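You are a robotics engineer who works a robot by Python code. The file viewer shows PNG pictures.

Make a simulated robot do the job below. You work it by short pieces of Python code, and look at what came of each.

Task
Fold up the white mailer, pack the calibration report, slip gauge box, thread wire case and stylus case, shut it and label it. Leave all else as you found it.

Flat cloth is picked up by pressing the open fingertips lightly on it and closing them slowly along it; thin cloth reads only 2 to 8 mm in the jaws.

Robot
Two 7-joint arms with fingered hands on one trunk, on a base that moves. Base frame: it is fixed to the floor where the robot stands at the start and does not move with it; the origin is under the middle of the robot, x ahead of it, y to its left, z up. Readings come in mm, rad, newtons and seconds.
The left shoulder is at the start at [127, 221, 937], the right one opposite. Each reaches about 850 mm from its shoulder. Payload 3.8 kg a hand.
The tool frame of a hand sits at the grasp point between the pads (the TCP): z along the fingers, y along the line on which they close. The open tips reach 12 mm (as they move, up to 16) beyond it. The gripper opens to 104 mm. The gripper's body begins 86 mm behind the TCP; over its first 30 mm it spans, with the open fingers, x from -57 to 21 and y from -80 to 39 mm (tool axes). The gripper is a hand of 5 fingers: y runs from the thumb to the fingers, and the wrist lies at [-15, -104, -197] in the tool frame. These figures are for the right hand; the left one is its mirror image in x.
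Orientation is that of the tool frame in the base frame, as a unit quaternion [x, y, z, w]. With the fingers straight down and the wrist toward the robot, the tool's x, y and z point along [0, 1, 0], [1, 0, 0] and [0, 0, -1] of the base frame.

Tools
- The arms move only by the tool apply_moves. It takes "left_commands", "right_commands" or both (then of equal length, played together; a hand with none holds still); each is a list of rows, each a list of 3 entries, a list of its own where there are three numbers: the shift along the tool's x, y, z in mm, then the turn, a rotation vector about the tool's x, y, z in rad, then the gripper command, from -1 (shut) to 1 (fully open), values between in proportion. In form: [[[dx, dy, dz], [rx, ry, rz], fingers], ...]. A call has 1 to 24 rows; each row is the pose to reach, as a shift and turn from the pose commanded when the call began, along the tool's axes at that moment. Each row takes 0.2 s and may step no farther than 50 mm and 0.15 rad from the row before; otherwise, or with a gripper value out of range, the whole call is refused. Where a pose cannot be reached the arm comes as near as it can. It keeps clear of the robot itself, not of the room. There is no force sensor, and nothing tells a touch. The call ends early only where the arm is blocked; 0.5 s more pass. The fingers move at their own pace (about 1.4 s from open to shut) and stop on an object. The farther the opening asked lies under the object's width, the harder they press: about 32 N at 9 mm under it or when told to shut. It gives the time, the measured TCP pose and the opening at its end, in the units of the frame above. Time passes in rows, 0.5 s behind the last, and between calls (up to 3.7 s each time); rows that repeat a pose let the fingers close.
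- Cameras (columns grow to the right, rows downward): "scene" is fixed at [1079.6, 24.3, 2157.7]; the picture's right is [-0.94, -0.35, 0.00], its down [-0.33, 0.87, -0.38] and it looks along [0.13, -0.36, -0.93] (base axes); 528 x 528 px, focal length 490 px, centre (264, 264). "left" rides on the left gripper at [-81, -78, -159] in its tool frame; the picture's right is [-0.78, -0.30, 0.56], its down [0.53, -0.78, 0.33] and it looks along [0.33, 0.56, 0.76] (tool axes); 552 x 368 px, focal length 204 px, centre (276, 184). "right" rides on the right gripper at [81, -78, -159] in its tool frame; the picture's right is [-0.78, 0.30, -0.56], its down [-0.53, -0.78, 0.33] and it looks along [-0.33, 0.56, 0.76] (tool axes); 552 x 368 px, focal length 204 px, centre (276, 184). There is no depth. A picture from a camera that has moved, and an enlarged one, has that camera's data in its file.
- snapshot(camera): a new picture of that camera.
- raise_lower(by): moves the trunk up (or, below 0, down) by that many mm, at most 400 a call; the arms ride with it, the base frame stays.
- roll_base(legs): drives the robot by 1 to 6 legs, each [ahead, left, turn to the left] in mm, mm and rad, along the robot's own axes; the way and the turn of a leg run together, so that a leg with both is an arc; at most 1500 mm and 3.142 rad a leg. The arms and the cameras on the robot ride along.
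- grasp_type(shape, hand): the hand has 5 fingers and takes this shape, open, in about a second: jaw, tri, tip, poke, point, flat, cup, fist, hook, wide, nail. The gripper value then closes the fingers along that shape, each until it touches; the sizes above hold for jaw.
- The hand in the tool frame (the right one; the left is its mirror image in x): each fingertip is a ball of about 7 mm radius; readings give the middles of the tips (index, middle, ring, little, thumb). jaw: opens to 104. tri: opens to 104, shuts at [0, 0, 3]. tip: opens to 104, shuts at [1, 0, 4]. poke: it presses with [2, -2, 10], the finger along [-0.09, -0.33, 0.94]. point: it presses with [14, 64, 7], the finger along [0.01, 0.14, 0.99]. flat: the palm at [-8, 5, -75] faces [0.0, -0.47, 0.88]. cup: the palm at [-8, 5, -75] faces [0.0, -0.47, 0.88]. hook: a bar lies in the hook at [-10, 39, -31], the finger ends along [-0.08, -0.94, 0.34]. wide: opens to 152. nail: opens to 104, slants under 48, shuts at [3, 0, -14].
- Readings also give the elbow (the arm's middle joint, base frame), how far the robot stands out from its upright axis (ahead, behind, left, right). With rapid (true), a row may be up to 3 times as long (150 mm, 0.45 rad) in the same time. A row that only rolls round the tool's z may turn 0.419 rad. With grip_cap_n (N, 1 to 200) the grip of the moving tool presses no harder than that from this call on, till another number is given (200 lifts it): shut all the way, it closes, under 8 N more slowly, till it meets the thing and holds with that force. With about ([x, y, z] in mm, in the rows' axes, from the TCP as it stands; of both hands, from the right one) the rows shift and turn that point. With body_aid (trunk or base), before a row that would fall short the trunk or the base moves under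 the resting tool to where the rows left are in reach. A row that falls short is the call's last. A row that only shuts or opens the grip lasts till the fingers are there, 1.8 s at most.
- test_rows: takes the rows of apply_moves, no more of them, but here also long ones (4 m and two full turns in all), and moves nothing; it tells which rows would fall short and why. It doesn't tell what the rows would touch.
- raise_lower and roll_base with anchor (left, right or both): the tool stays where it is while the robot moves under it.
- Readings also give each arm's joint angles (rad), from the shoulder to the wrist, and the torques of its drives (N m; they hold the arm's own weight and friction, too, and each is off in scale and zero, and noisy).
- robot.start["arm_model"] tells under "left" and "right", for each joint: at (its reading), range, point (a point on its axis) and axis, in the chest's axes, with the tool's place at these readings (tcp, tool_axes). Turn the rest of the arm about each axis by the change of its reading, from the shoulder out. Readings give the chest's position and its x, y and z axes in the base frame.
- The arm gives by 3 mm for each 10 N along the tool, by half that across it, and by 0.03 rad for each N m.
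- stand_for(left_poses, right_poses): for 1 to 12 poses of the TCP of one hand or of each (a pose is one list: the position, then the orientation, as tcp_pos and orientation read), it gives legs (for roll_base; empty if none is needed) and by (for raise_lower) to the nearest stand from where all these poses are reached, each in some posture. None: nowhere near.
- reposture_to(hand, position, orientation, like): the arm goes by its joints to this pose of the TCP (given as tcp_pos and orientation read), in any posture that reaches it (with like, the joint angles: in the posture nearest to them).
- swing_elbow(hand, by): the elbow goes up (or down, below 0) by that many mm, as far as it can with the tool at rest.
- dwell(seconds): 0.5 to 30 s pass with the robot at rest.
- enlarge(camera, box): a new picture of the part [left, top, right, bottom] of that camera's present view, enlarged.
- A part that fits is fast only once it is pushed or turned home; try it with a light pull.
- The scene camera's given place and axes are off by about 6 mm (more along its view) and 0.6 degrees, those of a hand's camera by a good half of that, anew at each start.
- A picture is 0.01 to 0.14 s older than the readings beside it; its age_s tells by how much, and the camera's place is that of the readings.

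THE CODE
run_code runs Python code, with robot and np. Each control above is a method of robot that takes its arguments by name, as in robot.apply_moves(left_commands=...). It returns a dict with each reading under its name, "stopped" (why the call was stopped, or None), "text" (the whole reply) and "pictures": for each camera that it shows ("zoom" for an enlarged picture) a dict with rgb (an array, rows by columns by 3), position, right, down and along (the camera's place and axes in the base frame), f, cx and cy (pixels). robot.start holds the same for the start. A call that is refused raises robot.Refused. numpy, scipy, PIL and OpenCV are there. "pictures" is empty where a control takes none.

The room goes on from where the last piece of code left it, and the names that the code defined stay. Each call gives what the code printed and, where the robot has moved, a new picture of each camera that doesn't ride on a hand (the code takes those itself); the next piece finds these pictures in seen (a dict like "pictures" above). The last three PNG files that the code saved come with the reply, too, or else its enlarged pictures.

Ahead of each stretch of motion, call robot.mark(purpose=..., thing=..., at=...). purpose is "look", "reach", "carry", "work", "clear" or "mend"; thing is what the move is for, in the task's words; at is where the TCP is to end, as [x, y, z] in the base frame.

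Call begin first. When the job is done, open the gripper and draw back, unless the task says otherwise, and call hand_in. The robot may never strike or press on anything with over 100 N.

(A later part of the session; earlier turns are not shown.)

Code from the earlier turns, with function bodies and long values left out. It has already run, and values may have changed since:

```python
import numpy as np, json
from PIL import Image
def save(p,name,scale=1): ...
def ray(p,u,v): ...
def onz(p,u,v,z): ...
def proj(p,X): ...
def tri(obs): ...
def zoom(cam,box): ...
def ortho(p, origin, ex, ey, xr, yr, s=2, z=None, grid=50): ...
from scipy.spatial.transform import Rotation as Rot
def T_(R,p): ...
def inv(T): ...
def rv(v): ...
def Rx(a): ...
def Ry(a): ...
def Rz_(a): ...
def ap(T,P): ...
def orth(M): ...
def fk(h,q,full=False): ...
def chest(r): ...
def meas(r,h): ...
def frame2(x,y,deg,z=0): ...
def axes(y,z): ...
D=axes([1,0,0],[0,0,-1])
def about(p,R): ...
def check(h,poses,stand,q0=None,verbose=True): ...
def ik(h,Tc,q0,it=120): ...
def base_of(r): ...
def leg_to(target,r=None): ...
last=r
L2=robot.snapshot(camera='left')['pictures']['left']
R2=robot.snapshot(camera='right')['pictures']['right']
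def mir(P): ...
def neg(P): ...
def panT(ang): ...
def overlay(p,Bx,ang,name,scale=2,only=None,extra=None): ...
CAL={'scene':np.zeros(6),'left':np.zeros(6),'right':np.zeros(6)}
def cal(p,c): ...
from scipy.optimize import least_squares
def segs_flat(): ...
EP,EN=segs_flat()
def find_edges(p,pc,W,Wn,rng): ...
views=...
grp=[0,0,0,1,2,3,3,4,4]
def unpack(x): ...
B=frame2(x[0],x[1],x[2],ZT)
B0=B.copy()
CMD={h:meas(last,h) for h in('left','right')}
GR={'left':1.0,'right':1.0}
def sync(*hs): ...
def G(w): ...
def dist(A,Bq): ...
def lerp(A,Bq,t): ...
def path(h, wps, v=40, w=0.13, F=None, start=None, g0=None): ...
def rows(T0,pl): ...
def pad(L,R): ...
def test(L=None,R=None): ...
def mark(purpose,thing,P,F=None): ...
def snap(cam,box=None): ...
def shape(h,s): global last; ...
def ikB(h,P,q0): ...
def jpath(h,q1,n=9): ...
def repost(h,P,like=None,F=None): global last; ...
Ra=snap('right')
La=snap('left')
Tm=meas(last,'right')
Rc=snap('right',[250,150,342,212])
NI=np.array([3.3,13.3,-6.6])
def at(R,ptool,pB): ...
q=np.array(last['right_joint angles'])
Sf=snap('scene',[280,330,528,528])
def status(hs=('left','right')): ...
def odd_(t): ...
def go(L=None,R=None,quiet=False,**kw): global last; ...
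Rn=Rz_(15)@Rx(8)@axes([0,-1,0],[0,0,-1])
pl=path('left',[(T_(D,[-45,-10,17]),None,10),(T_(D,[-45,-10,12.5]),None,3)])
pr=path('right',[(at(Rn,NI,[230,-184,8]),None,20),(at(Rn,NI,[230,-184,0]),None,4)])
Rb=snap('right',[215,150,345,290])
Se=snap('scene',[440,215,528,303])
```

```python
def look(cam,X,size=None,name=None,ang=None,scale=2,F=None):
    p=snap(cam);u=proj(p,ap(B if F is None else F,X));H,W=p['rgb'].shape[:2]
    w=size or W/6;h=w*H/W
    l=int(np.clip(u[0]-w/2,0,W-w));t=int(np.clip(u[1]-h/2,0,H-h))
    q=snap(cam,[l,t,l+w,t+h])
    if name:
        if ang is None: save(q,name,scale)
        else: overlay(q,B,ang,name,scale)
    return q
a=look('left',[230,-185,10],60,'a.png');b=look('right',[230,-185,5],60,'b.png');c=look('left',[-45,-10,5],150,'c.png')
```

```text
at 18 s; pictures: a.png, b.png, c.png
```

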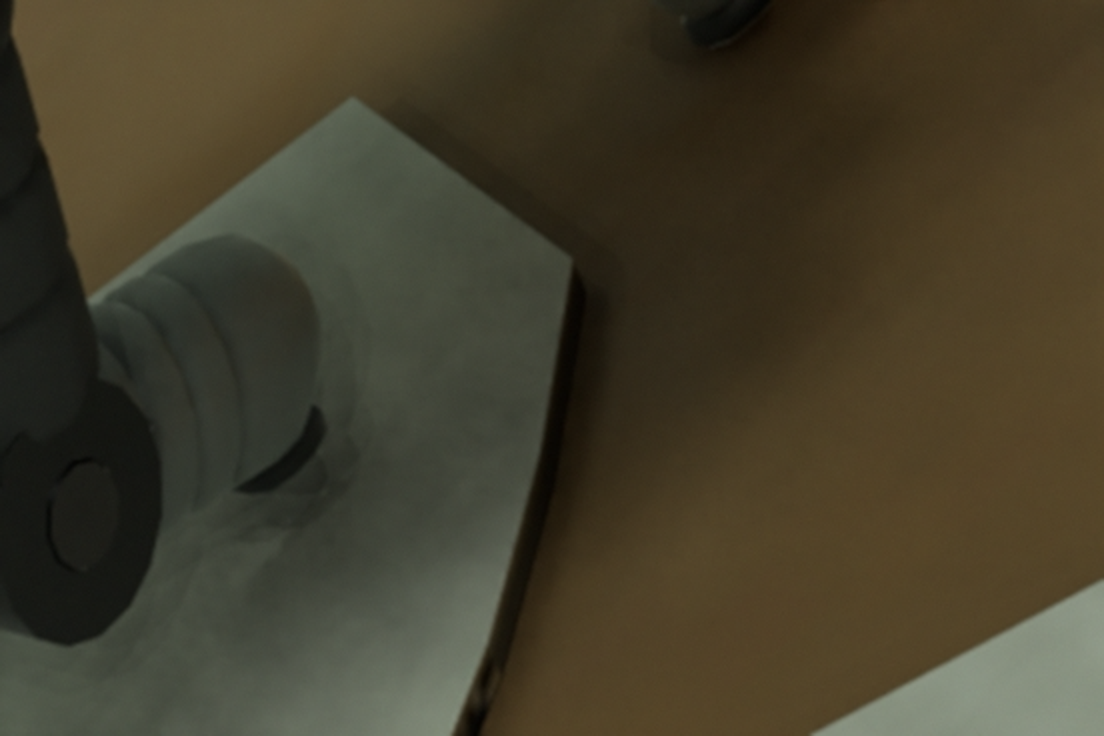

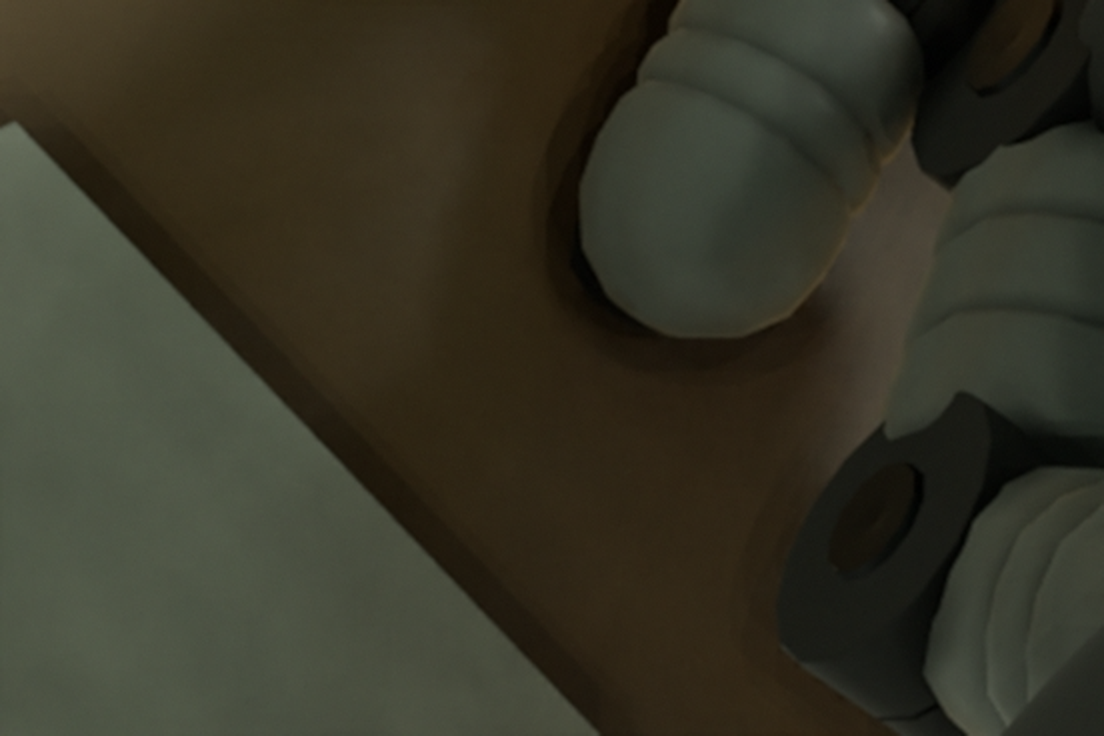

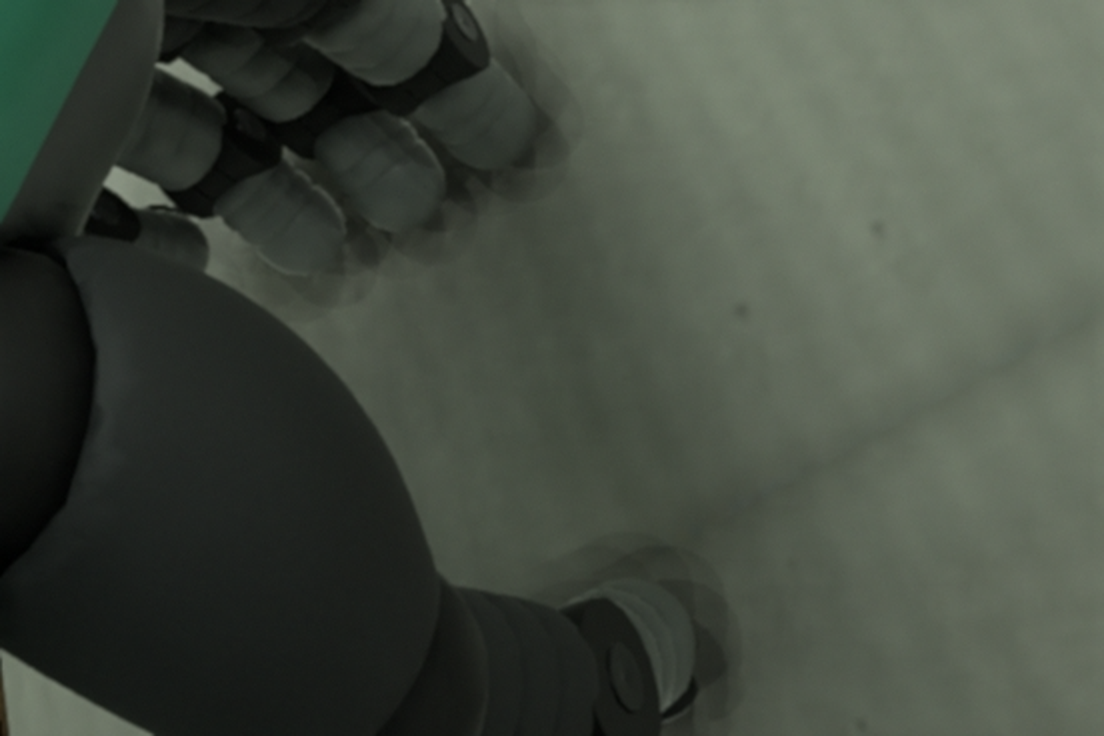

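```python
def cur(h): return inv(B)@CMD[h]
def sh(P,d): 
    Q=P.copy();Q[:3,3]+=np.array(d,float);return Q
mark('work','white mailer',sh(cur('right'),[0,18,0]))
go(None,path('right',[(sh(cur('right'),[0,18,0.7]),None,4)]))
a=look('left',[230,-180,10],60,'a.png');b=look('right',[230,-172,5],70,'b.png',{})
```

```text
right tcpB [ 221.9 -154.6   -0.9] lag [-1.3 -1.3  3.1] rot [-5.3 -5.  -2.5] w 35.9 q [1.36, 0.29, -1.34, 0.6, 0.8, -1.58, 1.93] elb [ -95.9 -234.9  265.6]
   tipsB [[231.2, -179.7, 9.8], [213.7, -158.8, 45.8], [197.8, -161.3, 53.6], [185.7, -163.8, 61.6], [217.4, -131.1, 17.1]] 
   tipsT [[2.6, 25.0, -14.1], [-8.9, -4.2, -46.6], [1.7, -26.0, -14.7]] tau [15.08, -0.89, 3.8, 1.79, 0.06, 0.16, -0.04]
at 19 s; pictures: scene, a.png, b.png
```

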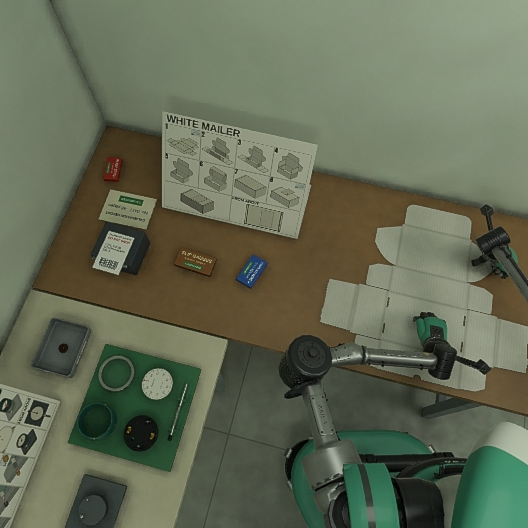

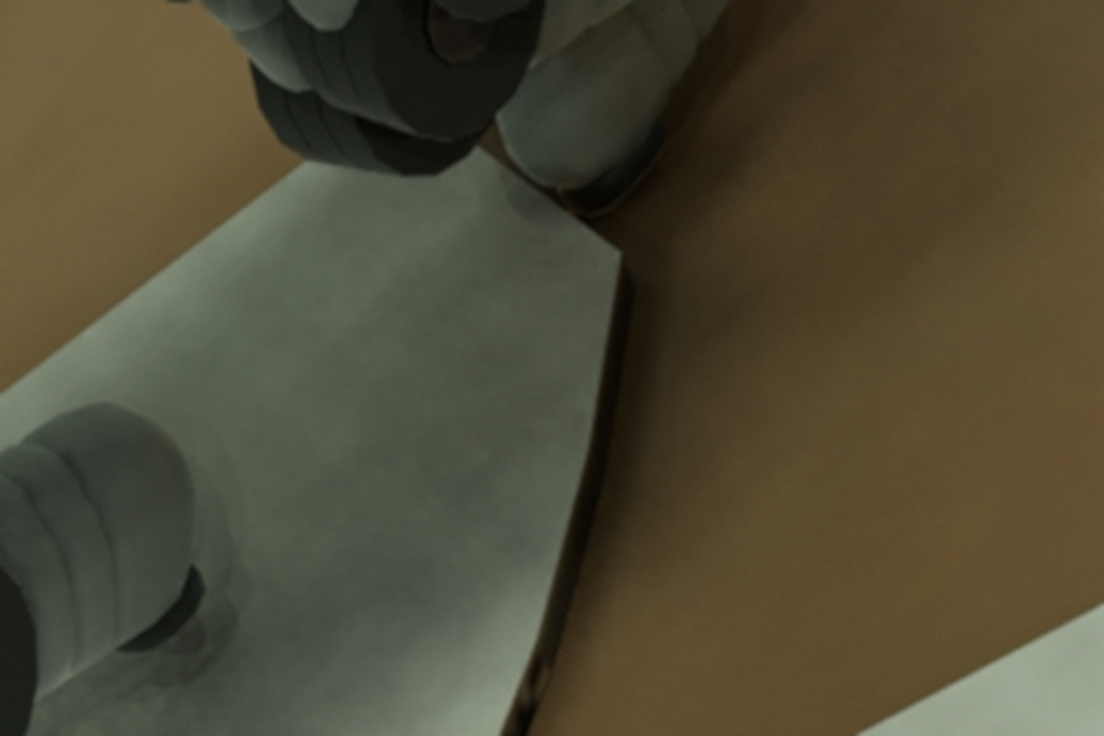

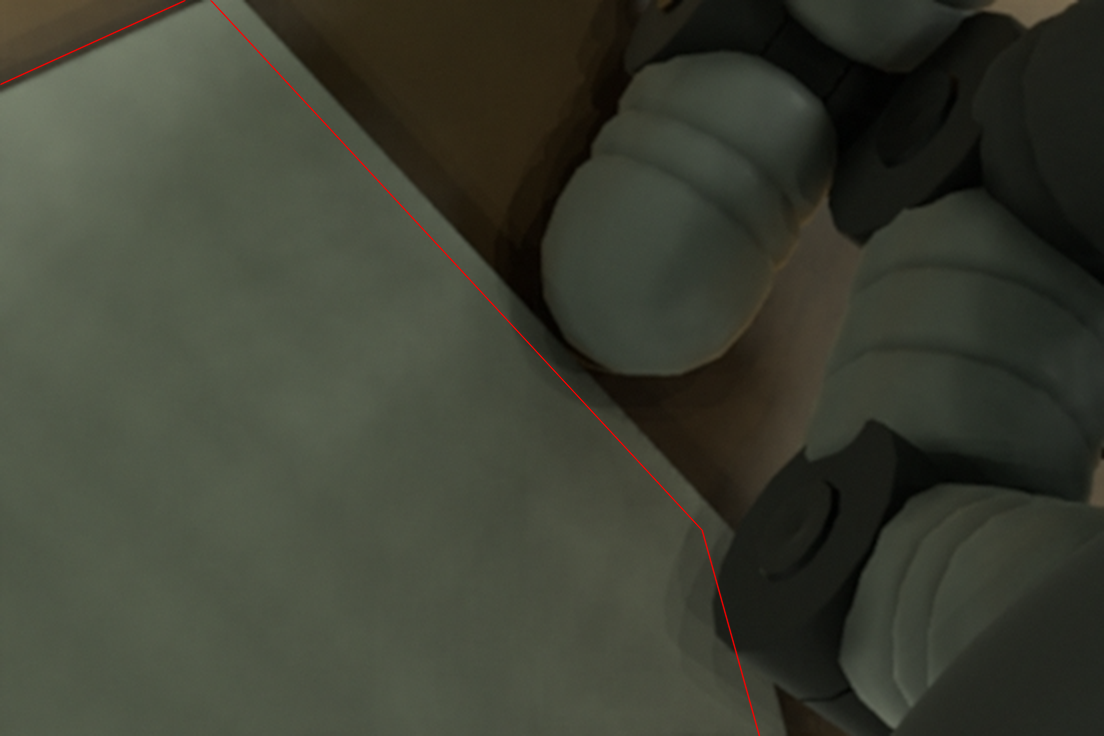

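```python
go(None,path('right',[(sh(cur('right'),[0,4,0]),None,2)]))
a=look('left',[230,-180,10],60,'a.png');b=look('right',[230,-172,5],70,'b.png',{})
```

```text
right tcpB [ 221.4 -151.9   -1.1] lag [-1.8 -2.6  2.9] rot [-5.3 -5.  -2.5] w 37.1 q [1.37, 0.27, -1.34, 0.58, 0.8, -1.58, 1.92] elb [ -97.2 -233.5  266.7]
   tipsB [[229.9, -178.3, 8.4], [213.2, -156.2, 45.6], [197.2, -158.7, 53.4], [185.2, -161.1, 61.4], [216.9, -128.4, 16.9]] 
   tipsT [[1.5, 26.2, -13.1], [-8.9, -4.2, -46.6], [1.7, -26.0, -14.7]] tau [14.7, -2.24, 4.03, 2.71, 0.56, 0.38, -0.1]
at 20 s; pictures: scene, a.png, b.png
```

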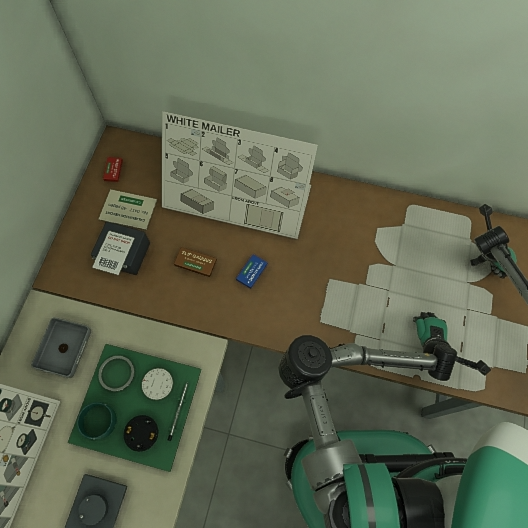

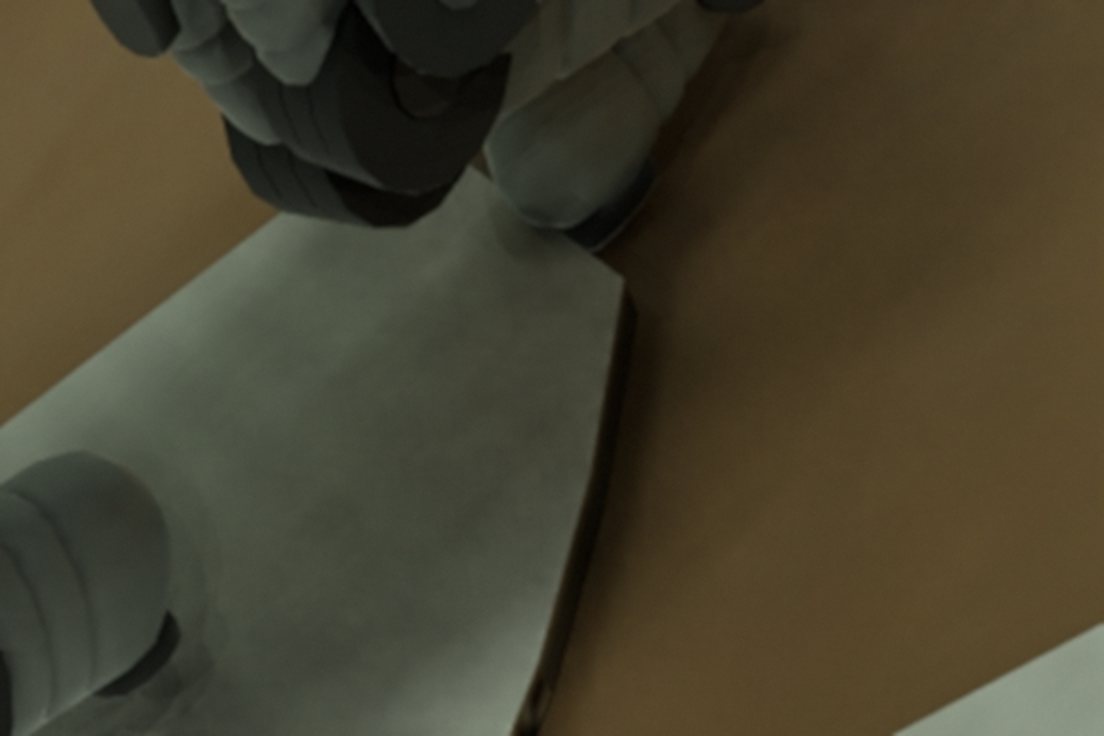

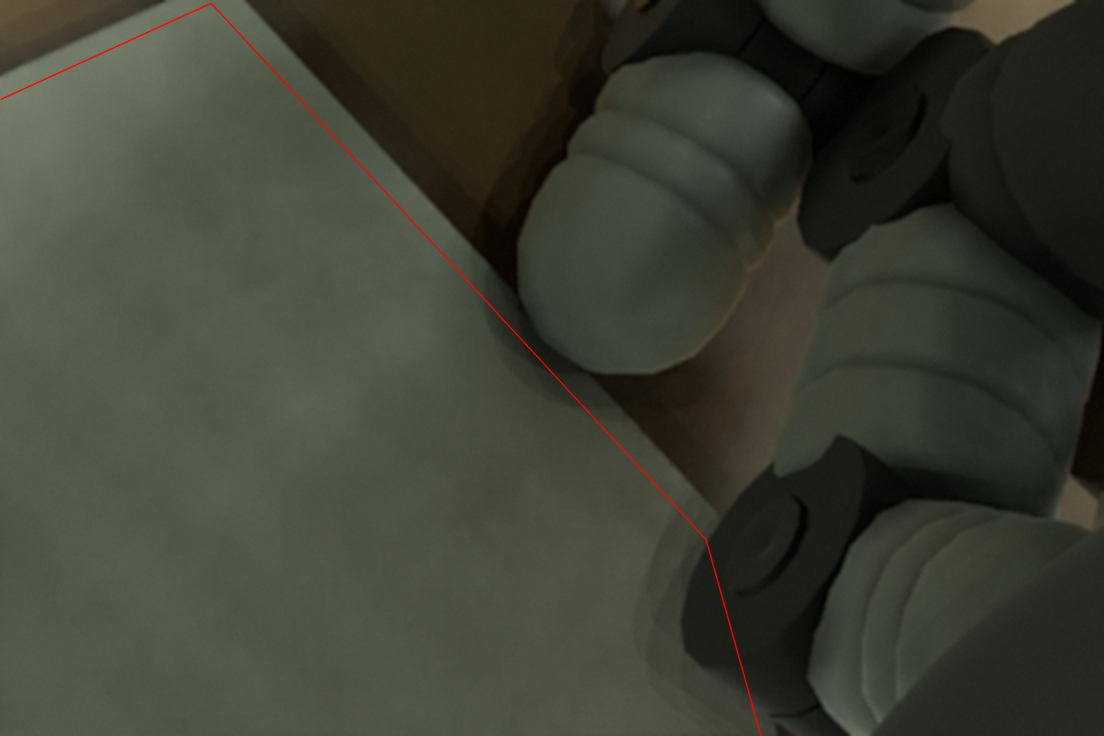

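```python
Pc=cur('right')
wp=[(sh(Pc,[0,0,3]),None,3)]+[(sh(Pc,[0,72*(1-np.cos(np.radians(a))),3+72*np.sin(np.radians(a))]),None,4) for a in(5,10,15)]
go(None,path('right',wp))
a=look('left',[210,-150,10],120,'a.png',{});b=look('right',[230,-172,15],100,'b.png',{})
```

```text
right tcpB [ 221.8 -145.8   17.9] lag [-1.4  1.   0.2] rot [ 1.8 -3.2 -0.9] w 36.0 q [1.39, 0.3, -1.32, 0.64, 0.8, -1.63, 1.93] elb [ -94.9 -238.5  270.6]
   tipsB [[230.9, -171.2, 27.6], [213.6, -150.4, 64.6], [197.7, -153.0, 72.4], [185.8, -155.5, 80.4], [217.3, -122.5, 36.1]] 
   tipsT [[2.3, 25.3, -13.4], [-8.9, -4.2, -46.6], [1.7, -26.0, -14.7]] tau [16.97, 0.16, 4.19, 1.53, -0.56, -0.15, -0.01]
at 22 s; pictures: scene, a.png, b.png
```

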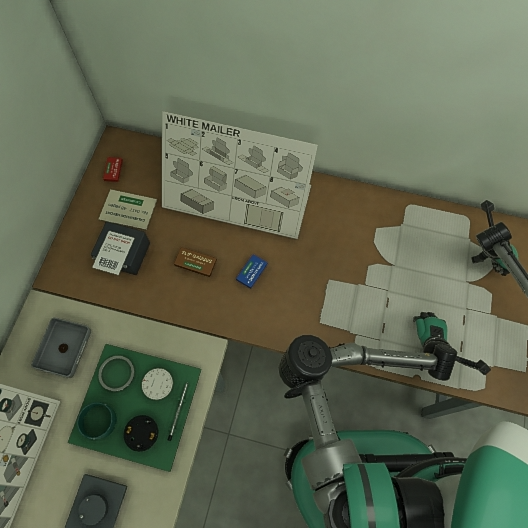

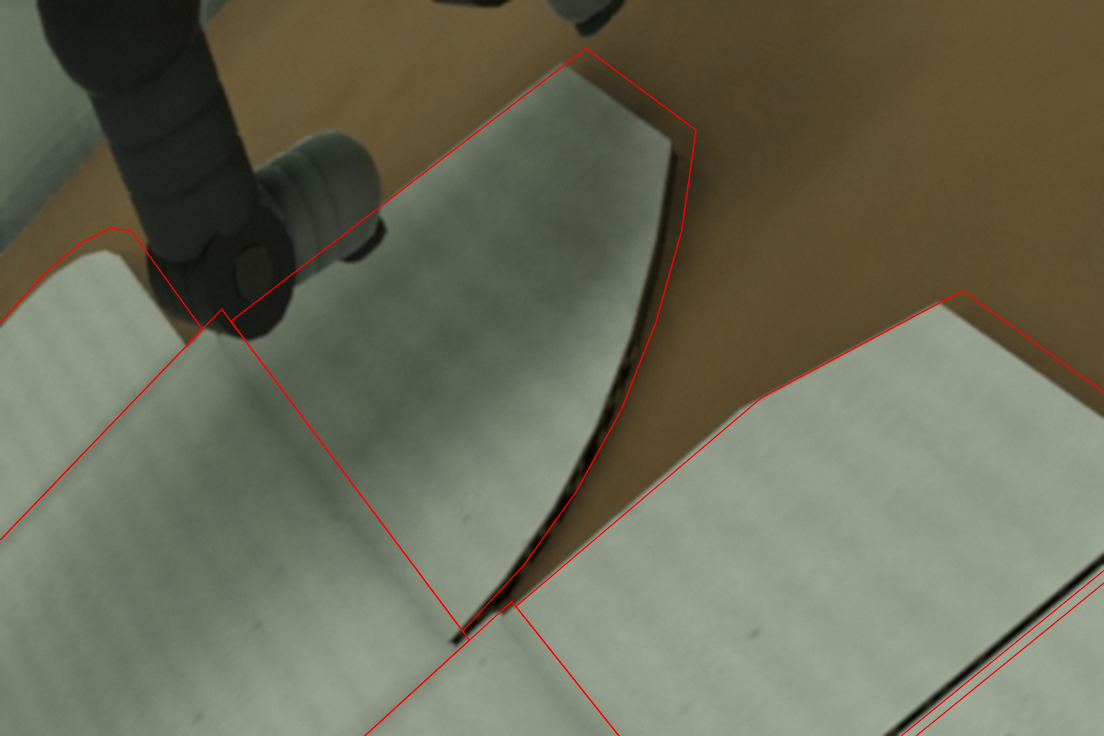

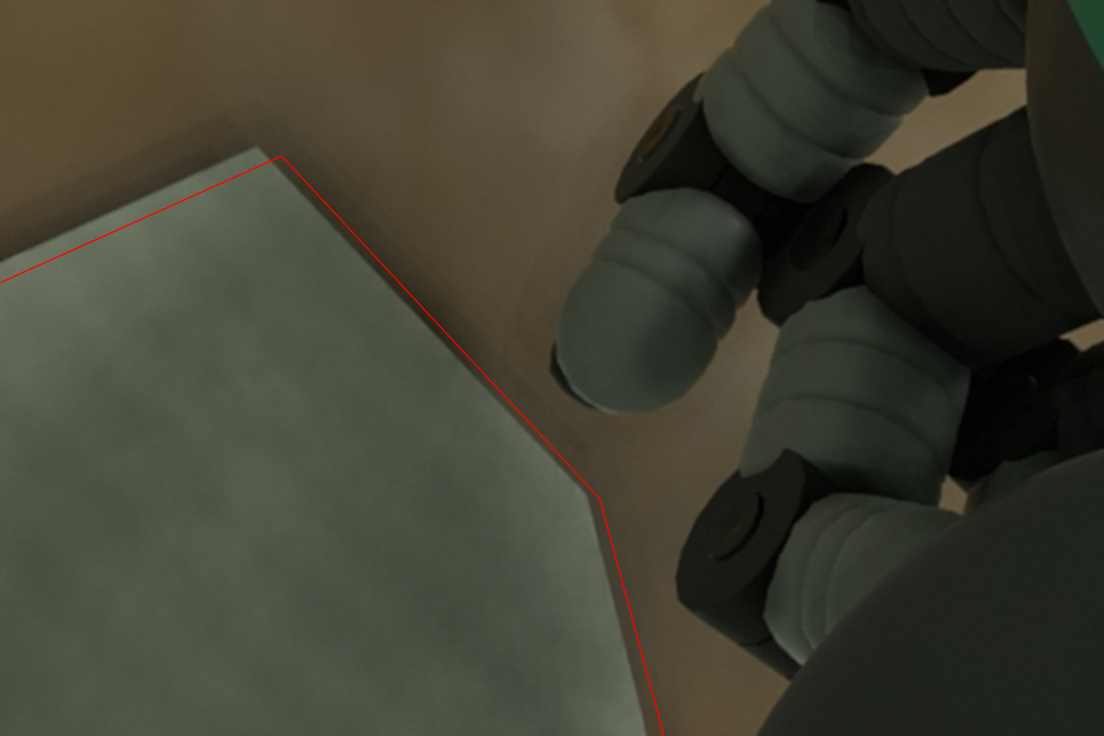

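```python
ZT=850.0;TH=2.8
for k in range(2):
    for p,(u,v) in[(cal(R2,'right'),(262,535)),(cal(R2,'right'),(620,207)),(cal(R2,'right'),(0,322)),(cal(L2,'left'),(305,711))][2*k:2*k+2]: print(ap(inv(B0),onz(p,u/2,v/2,ZT)))
def fit_flat(views,B_,rngs=(10,5,3),freez=False,mask=None):
    x=np.array([B_[0,3],B_[1,3],np.degrees(np.arctan2(B_[1,0],B_[0,0])),0.])
    sel=np.arange(len(EP)) if mask is None else np.where(mask)[0]
    for rng in rngs:
        Bx=frame2(x[0],x[1],x[2],ZT+TH+x[3]);W=ap(Bx,np.c_[EP,0*EP[:,0]])[sel];Wn=(np.c_[EN,0*EP[:,0]]@Bx[:3,:3].T)[sel]
        E=[find_edges(p,p,W,Wn,rng) for p in views]
        def res(x):
            Bx=frame2(x[0],x[1],x[2],ZT+TH+x[3]);R=[[x[3]/(5 if freez else 0.01)]]
            for p,e in zip(views,E):
                if not e: continue
                idx=sel[[i for i,_ in e]];Q=ap(inv(Bx),np.array([onz(p,*uv,Bx[2,3]) for _,uv in e]))[:,:2]
                R.append(((Q-EP[idx])*EN[idx]).sum(1))
            return np.concatenate(R)
        sol=least_squares(res,x,loss='soft_l1');x=sol.x
    print('fit',[len(e) for e in E],x.round(2).tolist(),'rms %.2f'%np.std(sol.fun))
    return frame2(x[0],x[1],x[2],ZT)
Sv=snap('scene',[310,190,528,408]);Lv=snap('left',[150,0,552,368]);Rv=snap('right',[0,100,400,368])
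for v in([Sv],[Lv],[Rv],[Lv,Rv]): fit_flat(v,B0,freez=len(v)>1)
fit_flat([Lv],B0,freez=True);fit_flat([Rv],B0,freez=True)
```

```text
[-171.5 -316.     1.8]
[ 400.  -315.4    1.8]
[-173.  -135.3    1.8]
[-172.5  587.6    1.8]
fit [143] [782.76, -463.95, -82.95, -0.0] rms 0.30
fit [17] [777.65, -460.56, -82.49, -0.0] rms 0.36
fit [18] [781.59, -466.04, -82.91, -0.0] rms 0.26
fit [42, 18] [782.05, -466.93, -83.03, -3.33] rms 0.45
fit [43] [782.21, -466.99, -83.02, -3.47] rms 0.27
fit [18] [780.88, -466.11, -82.81, -1.24] rms 0.08
at 22 s; pictures: 078_zoom.png, 079_zoom.png, 080_zoom.png
```

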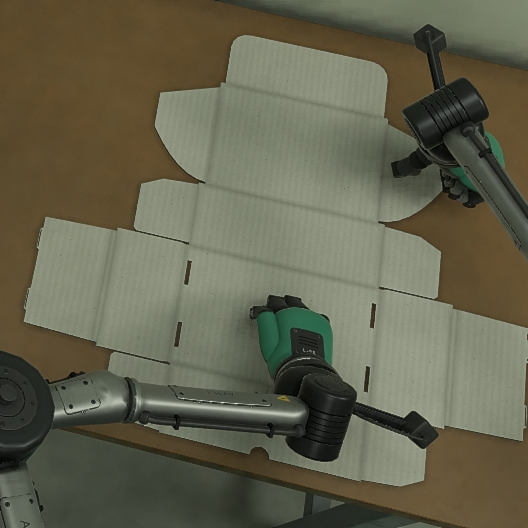

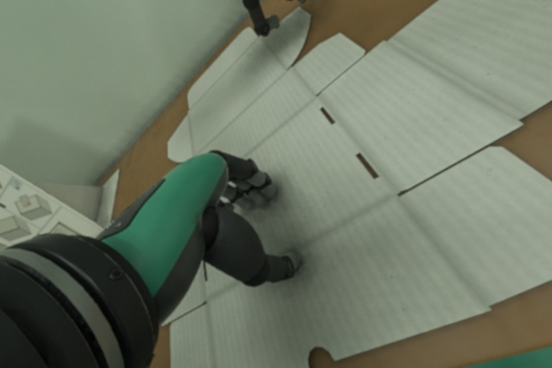

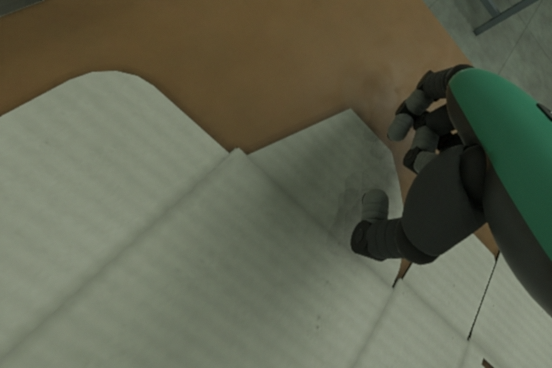

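```python
V2=[(c,cal(p,c),g,0) for (c,p),g in zip(views,grp)]+[('left',La,5,0),('right',Ra,6,0),('scene',Sv,0,1),('left',Lv,7,1),('right',Rv,8,1)]
def unpack(x):
    return [frame2(x[0],x[1],x[2],x[3]),frame2(x[23],x[24],x[25],x[3])],x[4],{'scene':x[5:11],'left':x[11:17],'right':x[17:23]},x[26:].reshape(-1,6)
x=np.r_[781,-465.1,-83.55,850,1,np.zeros(18),782,-466,-82.95,np.zeros(54)]
for rng in(5,4,3):
    Bs,s,C,N=unpack(x)
    E=[find_edges(p,cal(p,C[c]+N[g]),ap(Bs[b],np.c_[EP*s,0*EP[:,0]]),np.c_[EN,0*EP[:,0]]@Bs[b][:3,:3].T,rng) for c,p,g,b in V2]
    def res(x):
        Bs,s,C,N=unpack(x);R=[]
        for (c,p,g,b),e in zip(V2,E):
            pc=cal(p,C[c]+N[g]);idx=[i for i,_ in e];uv=np.array([u for _,u in e])
            d=pc['along']+np.outer(uv[:,0]-pc['cx'],pc['right'])/pc['f']+np.outer(uv[:,1]-pc['cy'],pc['down'])/pc['f']
            Q=ap(inv(Bs[b]),pc['position']+d*((x[3]-pc['position'][2])/d[:,2])[:,None])[:,:2]
            R.append(((Q-EP[idx]*s)*EN[idx]).sum(1)/1.0)
        return np.concatenate(R+[[(x[3]-852.7)/0.3],(C['scene']+CAL['scene'])/[4,4,7,7,7,7],(C['left']+CAL['left'])/[2,2,2.5,5,5,5],(C['right']+CAL['right'])/[2,2,2.5,5,5,5],(N/[.5,.5,.5,1,1,1]).ravel()])
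    sol=least_squares(res,x,loss='soft_l1');x=sol.x
    print([len(e) for e in E],np.round(x[:5],3).tolist(),x[23:26],np.std(sol.fun[:-73]))
Bs,s,C,N=unpack(x);print({k:C[k]+CAL[k] for k in C});print(N)
for k in C: CAL[k]=CAL[k]+C[k]
B0=frame2(x[0],x[1],x[2],ZT);B=frame2(x[23],x[24],x[25],ZT)
for p,(u,v) in[(cal(R2,'right'),(262,535)),(cal(R2,'right'),(620,207)),(cal(R2,'right'),(0,322)),(cal(L2,'left'),(305,711))]: print(ap(inv(B0),onz(p,u/2,v/2,ZT)))
```

```text
[166, 59, 74, 57, 88, 103, 61, 81, 39, 67, 26, 141, 49, 15] [779.766, -466.036, -83.643, 852.631, 0.999] [ 780.7 -466.2  -83. ] 0.3080933784465637
[166, 59, 74, 57, 88, 104, 61, 81, 38, 52, 26, 142, 46, 17] [779.774, -466.031, -83.632, 852.629, 0.999] [ 780.7 -466.1  -83. ] 0.28528080321978877
[166, 59, 75, 57, 86, 90, 61, 81, 39, 50, 27, 143, 42, 18] [779.851, -465.981, -83.63, 852.631, 0.999] [ 780.8 -466.1  -83. ] 0.2614351290604755
{'scene': array([  3.2,   4.7, -10. ,   0.2,   4.3,  -6.4]), 'left': array([ 0.1, -1.3, -3.6,  2.8, 13.1,  5.8]), 'right': array([-0.4, -1. , -1. ,  1.5, -0.7,  3.1])}
[[ 0.   0.  -0.   0.   0.1 -0.1]
 [ 0.5 -0.   0.3 -0.6  1.   0.9]
 [-0.5  0.1 -0.1 -0.5 -0.4 -0.7]
 [-0.3 -0.1  0.2  0.3 -0.9  0. ]
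 [ 0.4 -0.3 -0.   1.4  0.4  0.2]
 [ 0.1 -0.3 -0.1  0.5  0.3 -0.3]
 [-0.1  0.1 -0.1 -0.2 -0.1  0.2]
 [-0.2  0.3 -0.8 -0.1 -0.1 -0.3]
 [ 0.1  0.   0.2 -0.1  0.1  0.2]]
[-171.1 -315.3    0. ]
[ 404.  -314.8    0. ]
[-172.6 -133.9    0. ]
[-173.6  590.3    0. ]
at 22 s; pictures: none, as the robot has not moved
```

```python
B1=B0@frame2(-55,-62,0)
Wl=B1@inv(B)@CMD['left'];Wl[2,3]+=1.5
pl=path('left',[(sh(cur('left'),[0,0,1.5]),None,3),(inv(B)@Wl,None,9)])
pr=path('right',[(sh(cur('right'),[-20,-10,40]),None),(T_(Rz_(20)@D,[100,-230,110]),1.0)],w=0.145)
test(pl,pr)
mark('work','white mailer',inv(B)@Wl)
go(pl,pr)
Sv=snap('scene',[310,190,528,428]);Lv=snap('left',[150,0,552,368]);Rv=snap('right',[0,0,400,368])
for v in([Sv],[Lv],[Rv]): fit_flat(v,B1)
B=fit_flat([Sv,Lv,Rv],B1);print(inv(B0)@B)
overlay(Sv,B,{},'a.png');overlay(Lv,B,{},'b.png')
```

```text
13 rows: every row is in reach
left fingertips at the last pose, as now bent (base frame): [[696.0, -410.0, 858.0], [713.0, -409.0, 858.0], [729.0, -408.0, 862.0], [745.0, -408.0, 874.0], [696.0, -337.0, 860.0]]
right fingertips at the last pose, as now bent (base frame): [[578.0, -615.0, 974.0], [555.0, -594.0, 1007.0], [539.0, -598.0, 1015.0], [528.0, -603.0, 1022.0], [555.0, -569.0, 975.0]]
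left tcpB [-101.6  -71.8   14.6] lag [ 0.4 -0.8  2.4] rot [-2.   0.1 -1.8] w 54.1 q [1.46, 0.17, -1.82, 1.97, 0.62, -1.42, 1.68] elb [-230.   269.8  279.1]
   tipsB [[-68.1, -78.3, 10.3], [-65.7, -62.0, 11.8], [-63.5, -46.6, 14.4], [-62.7, -29.9, 26.9], [-135.1, -71.2, 11.4]] 
   tipsT [[-5.8, 33.6, 4.3], [10.6, 35.7, 2.8], [-0.1, -33.5, 3.2]] tau [10.9, -1.23, 6.47, -0.24, -0.46, -0.46, 0.03]
right tcpB [  98.8 -231.1  109.7] lag [-1.2 -1.1 -0.3] rot [ -0.9 -10.2   5.4] w 94.2 q [1.34, 1.39, -1.33, 1.98, 1.13, -0.96, 0.62] elb [-232.5 -505.3  326.5]
   tipsB [[153.5, -210.7, 108.6], [97.5, -240.9, 156.3], [100.5, -256.8, 163.9], [102.9, -268.9, 171.8], [42.5, -252.2, 107.0]] 
   tipsT [[0.2, 58.3, 1.6], [-8.9, -4.2, -46.6], [-0.2, -60.2, 2.1]] tau [9.26, 2.3, 9.12, 0.37, -0.28, 0.52, 0.06]
fit [3] [688.43, -491.76, -67.55, 0.0] rms 0.00
fit [0] [711.41, -421.23, -83.4, -0.0] rms 0.00
fit [0] [711.86, -419.33, -83.55, -0.0] rms 0.00
fit [3, 0, 0] [701.97, -450.19, -75.25, -0.0] rms 0.00
[[  1.   -0.1   0.  -24.3]
 [  0.1   1.    0.  -75.7]
 [  0.    0.    1.    0. ]
 [  0.    0.    0.    1. ]]
at 27 s; pictures: scene, a.png, b.png
```

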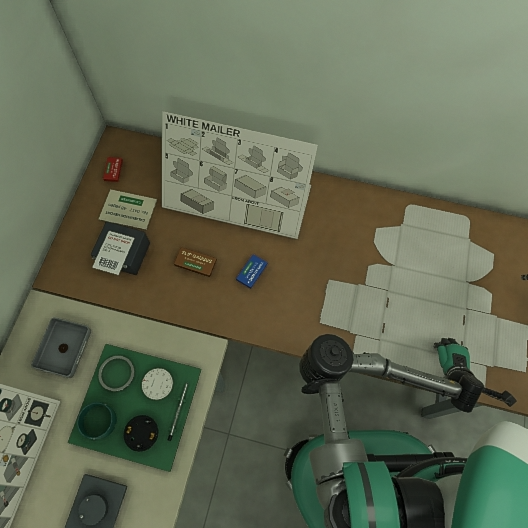

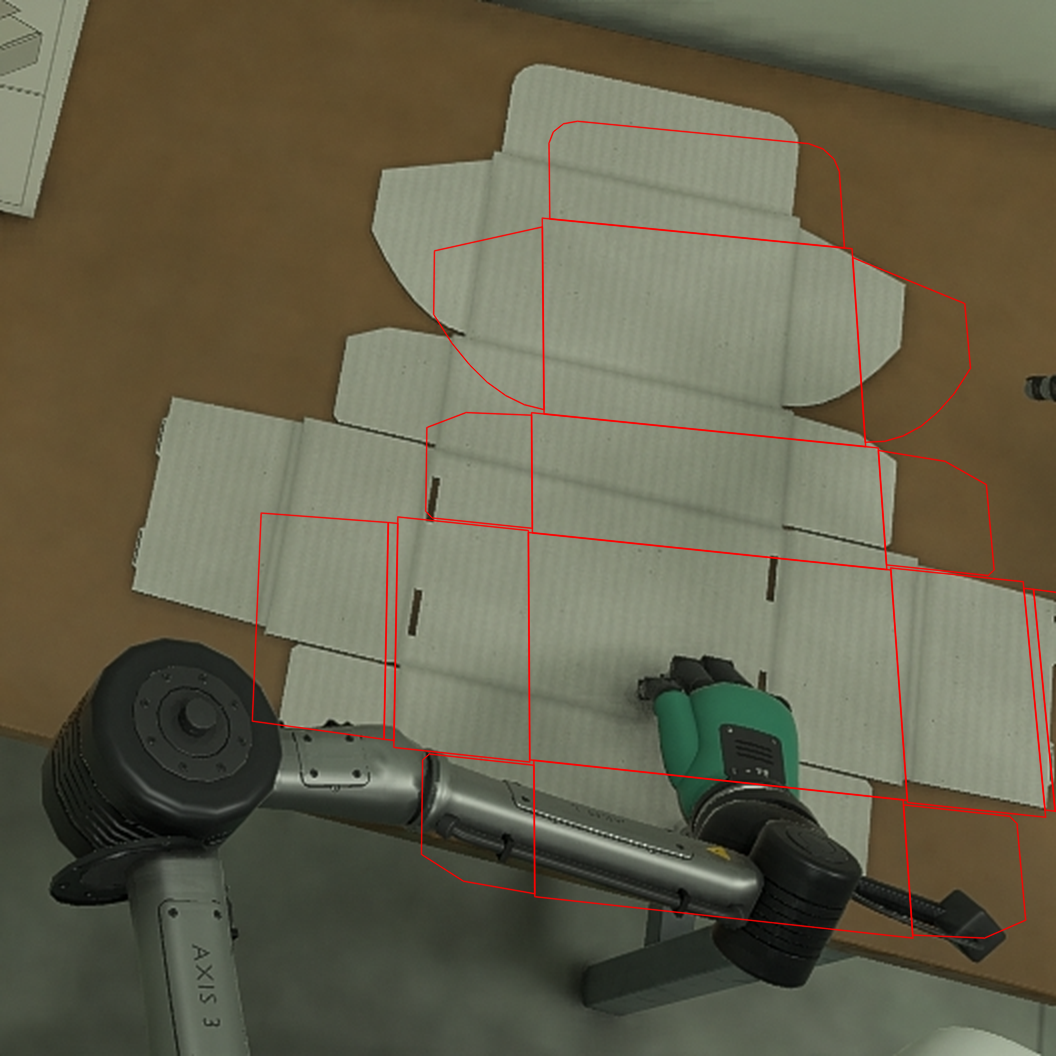

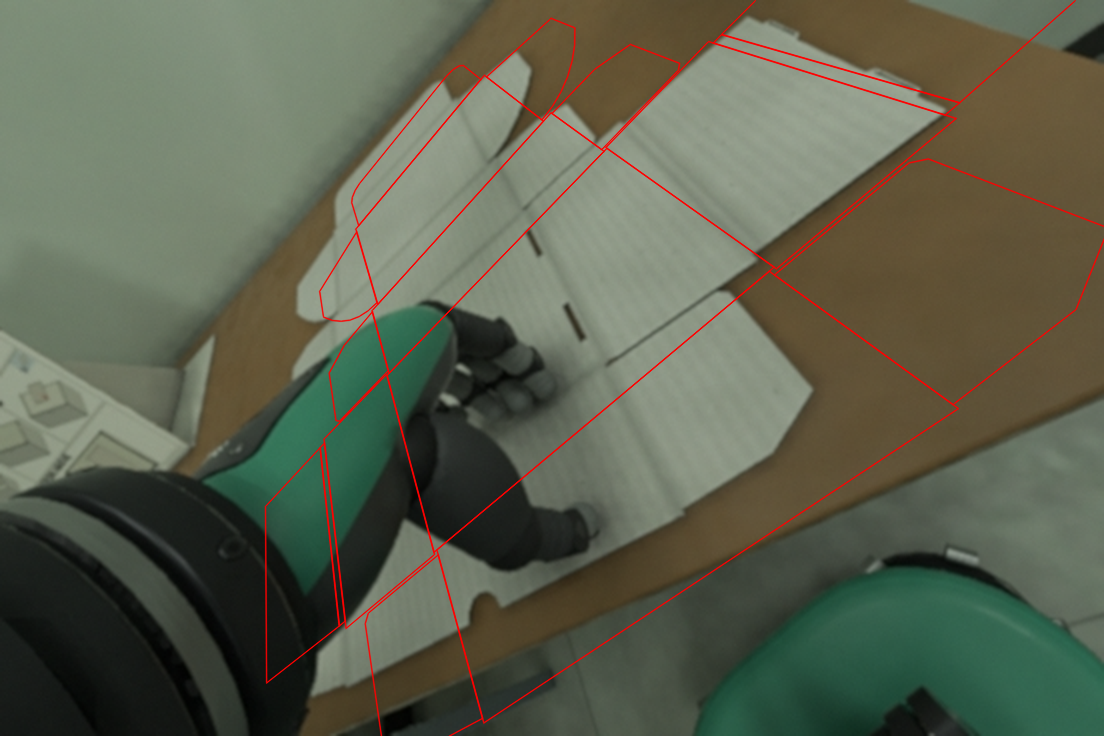

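```python
B=fit_flat([Sv,Lv,Rv],B0);print(inv(B0)@B)
Tm=meas(last,'right');Rb=snap('right',[215,135,345,315])
Image.fromarray(ortho(Rb,ap(Tm,[8,0,0]),Tm[:3,1],-Tm[:3,2],(-85,85),(-35,90),s=6,grid=10)).save('a.png')
Tl=meas(last,'left');Lb=snap('left',[190,140,330,300])
Image.fromarray(ortho(Lb,ap(Tl,[-11,0,0]),Tl[:3,1],-Tl[:3,2],(-85,85),(-35,90),s=6,grid=10)).save('b.png')
status()
```

```text
fit [131, 81, 48] [780.99, -465.82, -83.0, 0.0] rms 0.50
[[ 1.  -0.   0.  -0. ]
 [ 0.   1.   0.   1.2]
 [ 0.   0.   1.   0. ]
 [ 0.   0.   0.   1. ]]
left tcpB [-101.4  -72.    14.6] lag [ 0.4 -0.8  2.4] rot [-2.   0.1 -1.8] w 54.1 q [1.46, 0.17, -1.82, 1.97, 0.62, -1.42, 1.68] elb [-229.7  269.6  279.1]
   tipsB [[-67.9, -78.5, 10.3], [-65.4, -62.2, 11.8], [-63.3, -46.8, 14.4], [-62.4, -30.1, 26.9], [-134.8, -71.3, 11.4]] 
   tipsT [[-5.8, 33.6, 4.3], [10.6, 35.7, 2.8], [-0.1, -33.5, 3.2]] tau [10.9, -1.23, 6.47, -0.24, -0.46, -0.46, 0.03]
right tcpB [  99.  -231.4  109.7] lag [-1.2 -1.1 -0.3] rot [ -0.9 -10.2   5.4] w 94.2 q [1.34, 1.39, -1.33, 1.98, 1.13, -0.96, 0.62] elb [-232.4 -505.4  326.5]
   tipsB [[153.6, -211.0, 108.6], [97.7, -241.2, 156.3], [100.6, -257.1, 163.9], [103.1, -269.2, 171.8], [42.6, -252.5, 107.0]] 
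   tipsT [[0.2, 58.3, 1.6], [-8.9, -4.2, -46.6], [-0.2, -60.2, 2.1]] tau [9.26, 2.3, 9.12, 0.37, -0.28, 0.52, 0.06]
at 30 s; pictures: a.png, b.png
```

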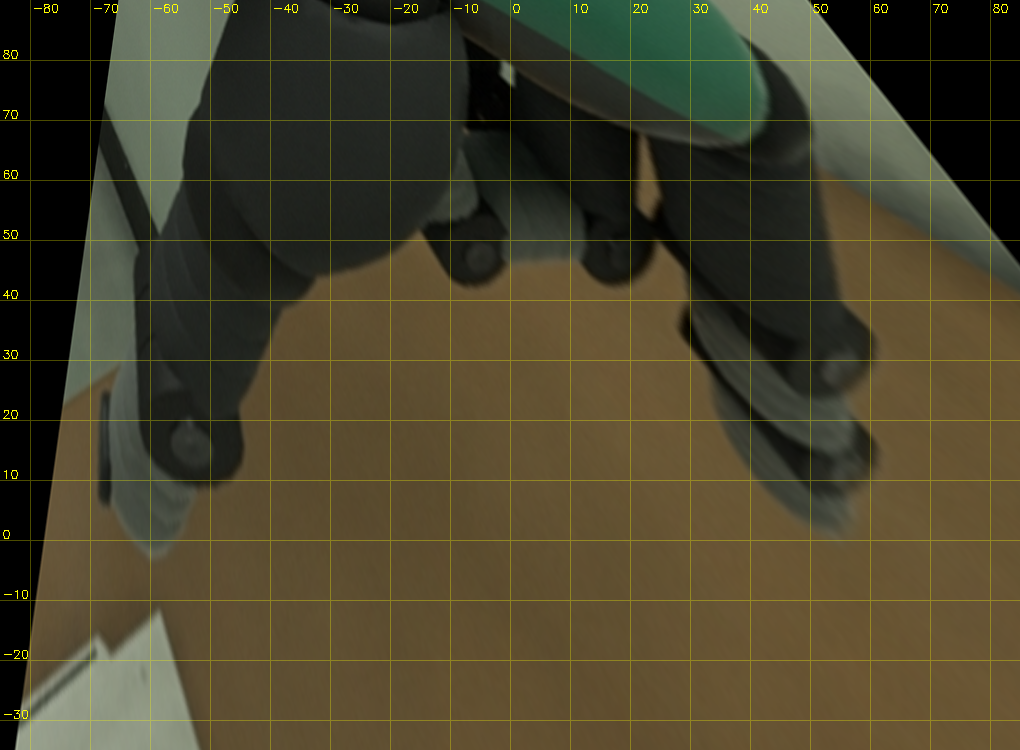

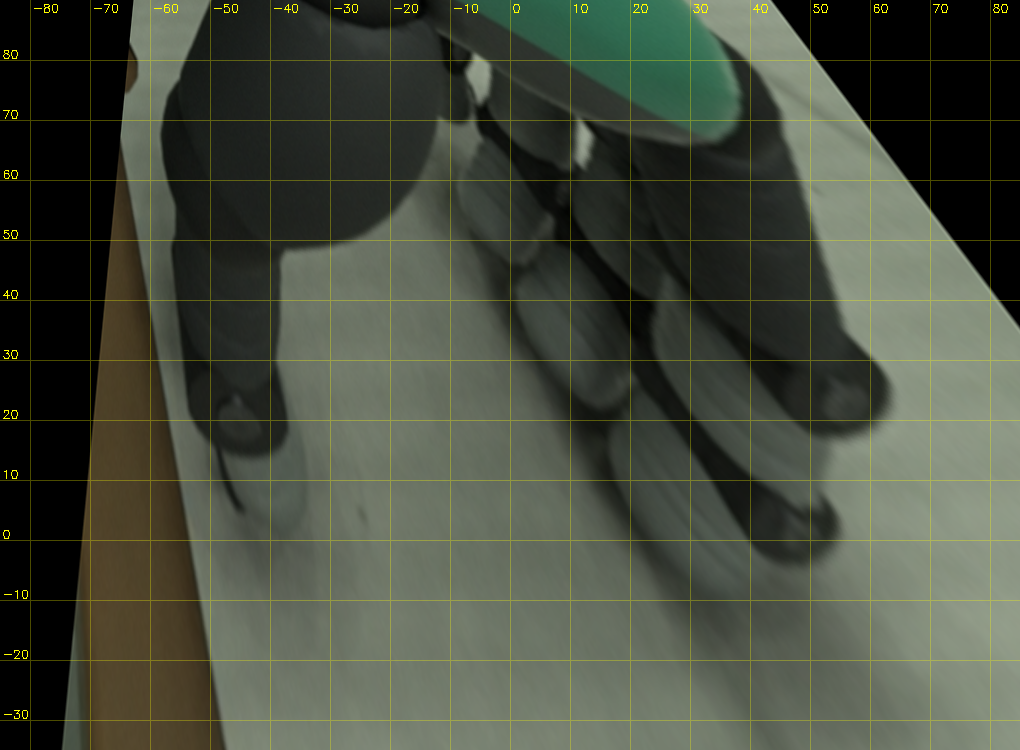

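```python
mark('mend','white mailer',[15,0,12])
pl=path('left',[(sh(cur('left'),[5,3,14]),None,15),(T_(D,[5,-5,28]),1.0,20),(T_(D,[10,0,17]),1.0,6),(T_(D,[10,0,11]),1.0,2.5)])
go(pl)
Wl=B1@inv(B)@CMD['left']
mark('work','white mailer',inv(B)@Wl)
go(path('left',[(inv(B)@Wl,None,9)]))
Sv=snap('scene',[310,190,528,428]);Lv=snap('left',[150,0,552,368]);Rv=snap('right',[0,0,400,368])
overlay(Sv,B1,{},'a.png');overlay(Lv,B1,{},'b.png')
```

```text
left tcpB [10.8 -1.1 12.9] lag [ 0.8 -1.1  1.9] rot [ 3.5 -8.2 -2.1] w 99.2 q [1.51, 0.28, -1.79, 1.71, 0.71, -1.16, 1.42] elb [-238.3  300.6  294.1]
   tipsB [[69.3, -7.9, 10.7], [68.9, 10.2, 9.2], [70.1, 27.7, 13.7], [66.3, 42.5, 31.0], [-49.0, -1.1, 10.3]] 
   tipsT [[-6.7, 58.5, 2.7], [11.4, 58.0, 4.2], [-0.1, -59.8, 2.1]] tau [13.23, -0.18, 6.89, -0.75, -0.29, -0.19, 0.05]
left tcpB [-44.  -61.2  11.9] lag [1.7 1.5 0.9] rot [  1.3 -10.1  -1.1] w 103.6 q [1.48, 0.17, -1.8, 1.81, 0.65, -1.31, 1.57] elb [-226.9  268.   280.3]
   tipsB [[14.4, -68.6, 9.8], [14.6, -50.5, 8.1], [15.5, -33.0, 12.7], [12.0, -18.9, 30.4], [-103.8, -60.6, 9.2]] 
   tipsT [[-6.7, 58.5, 2.7], [11.4, 58.4, 4.4], [-0.1, -59.8, 2.1]] tau [10.23, -2.15, 6.32, 0.3, 0.28, 0.04, 0.02]
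at 39 s; pictures: scene, a.png, b.png
```

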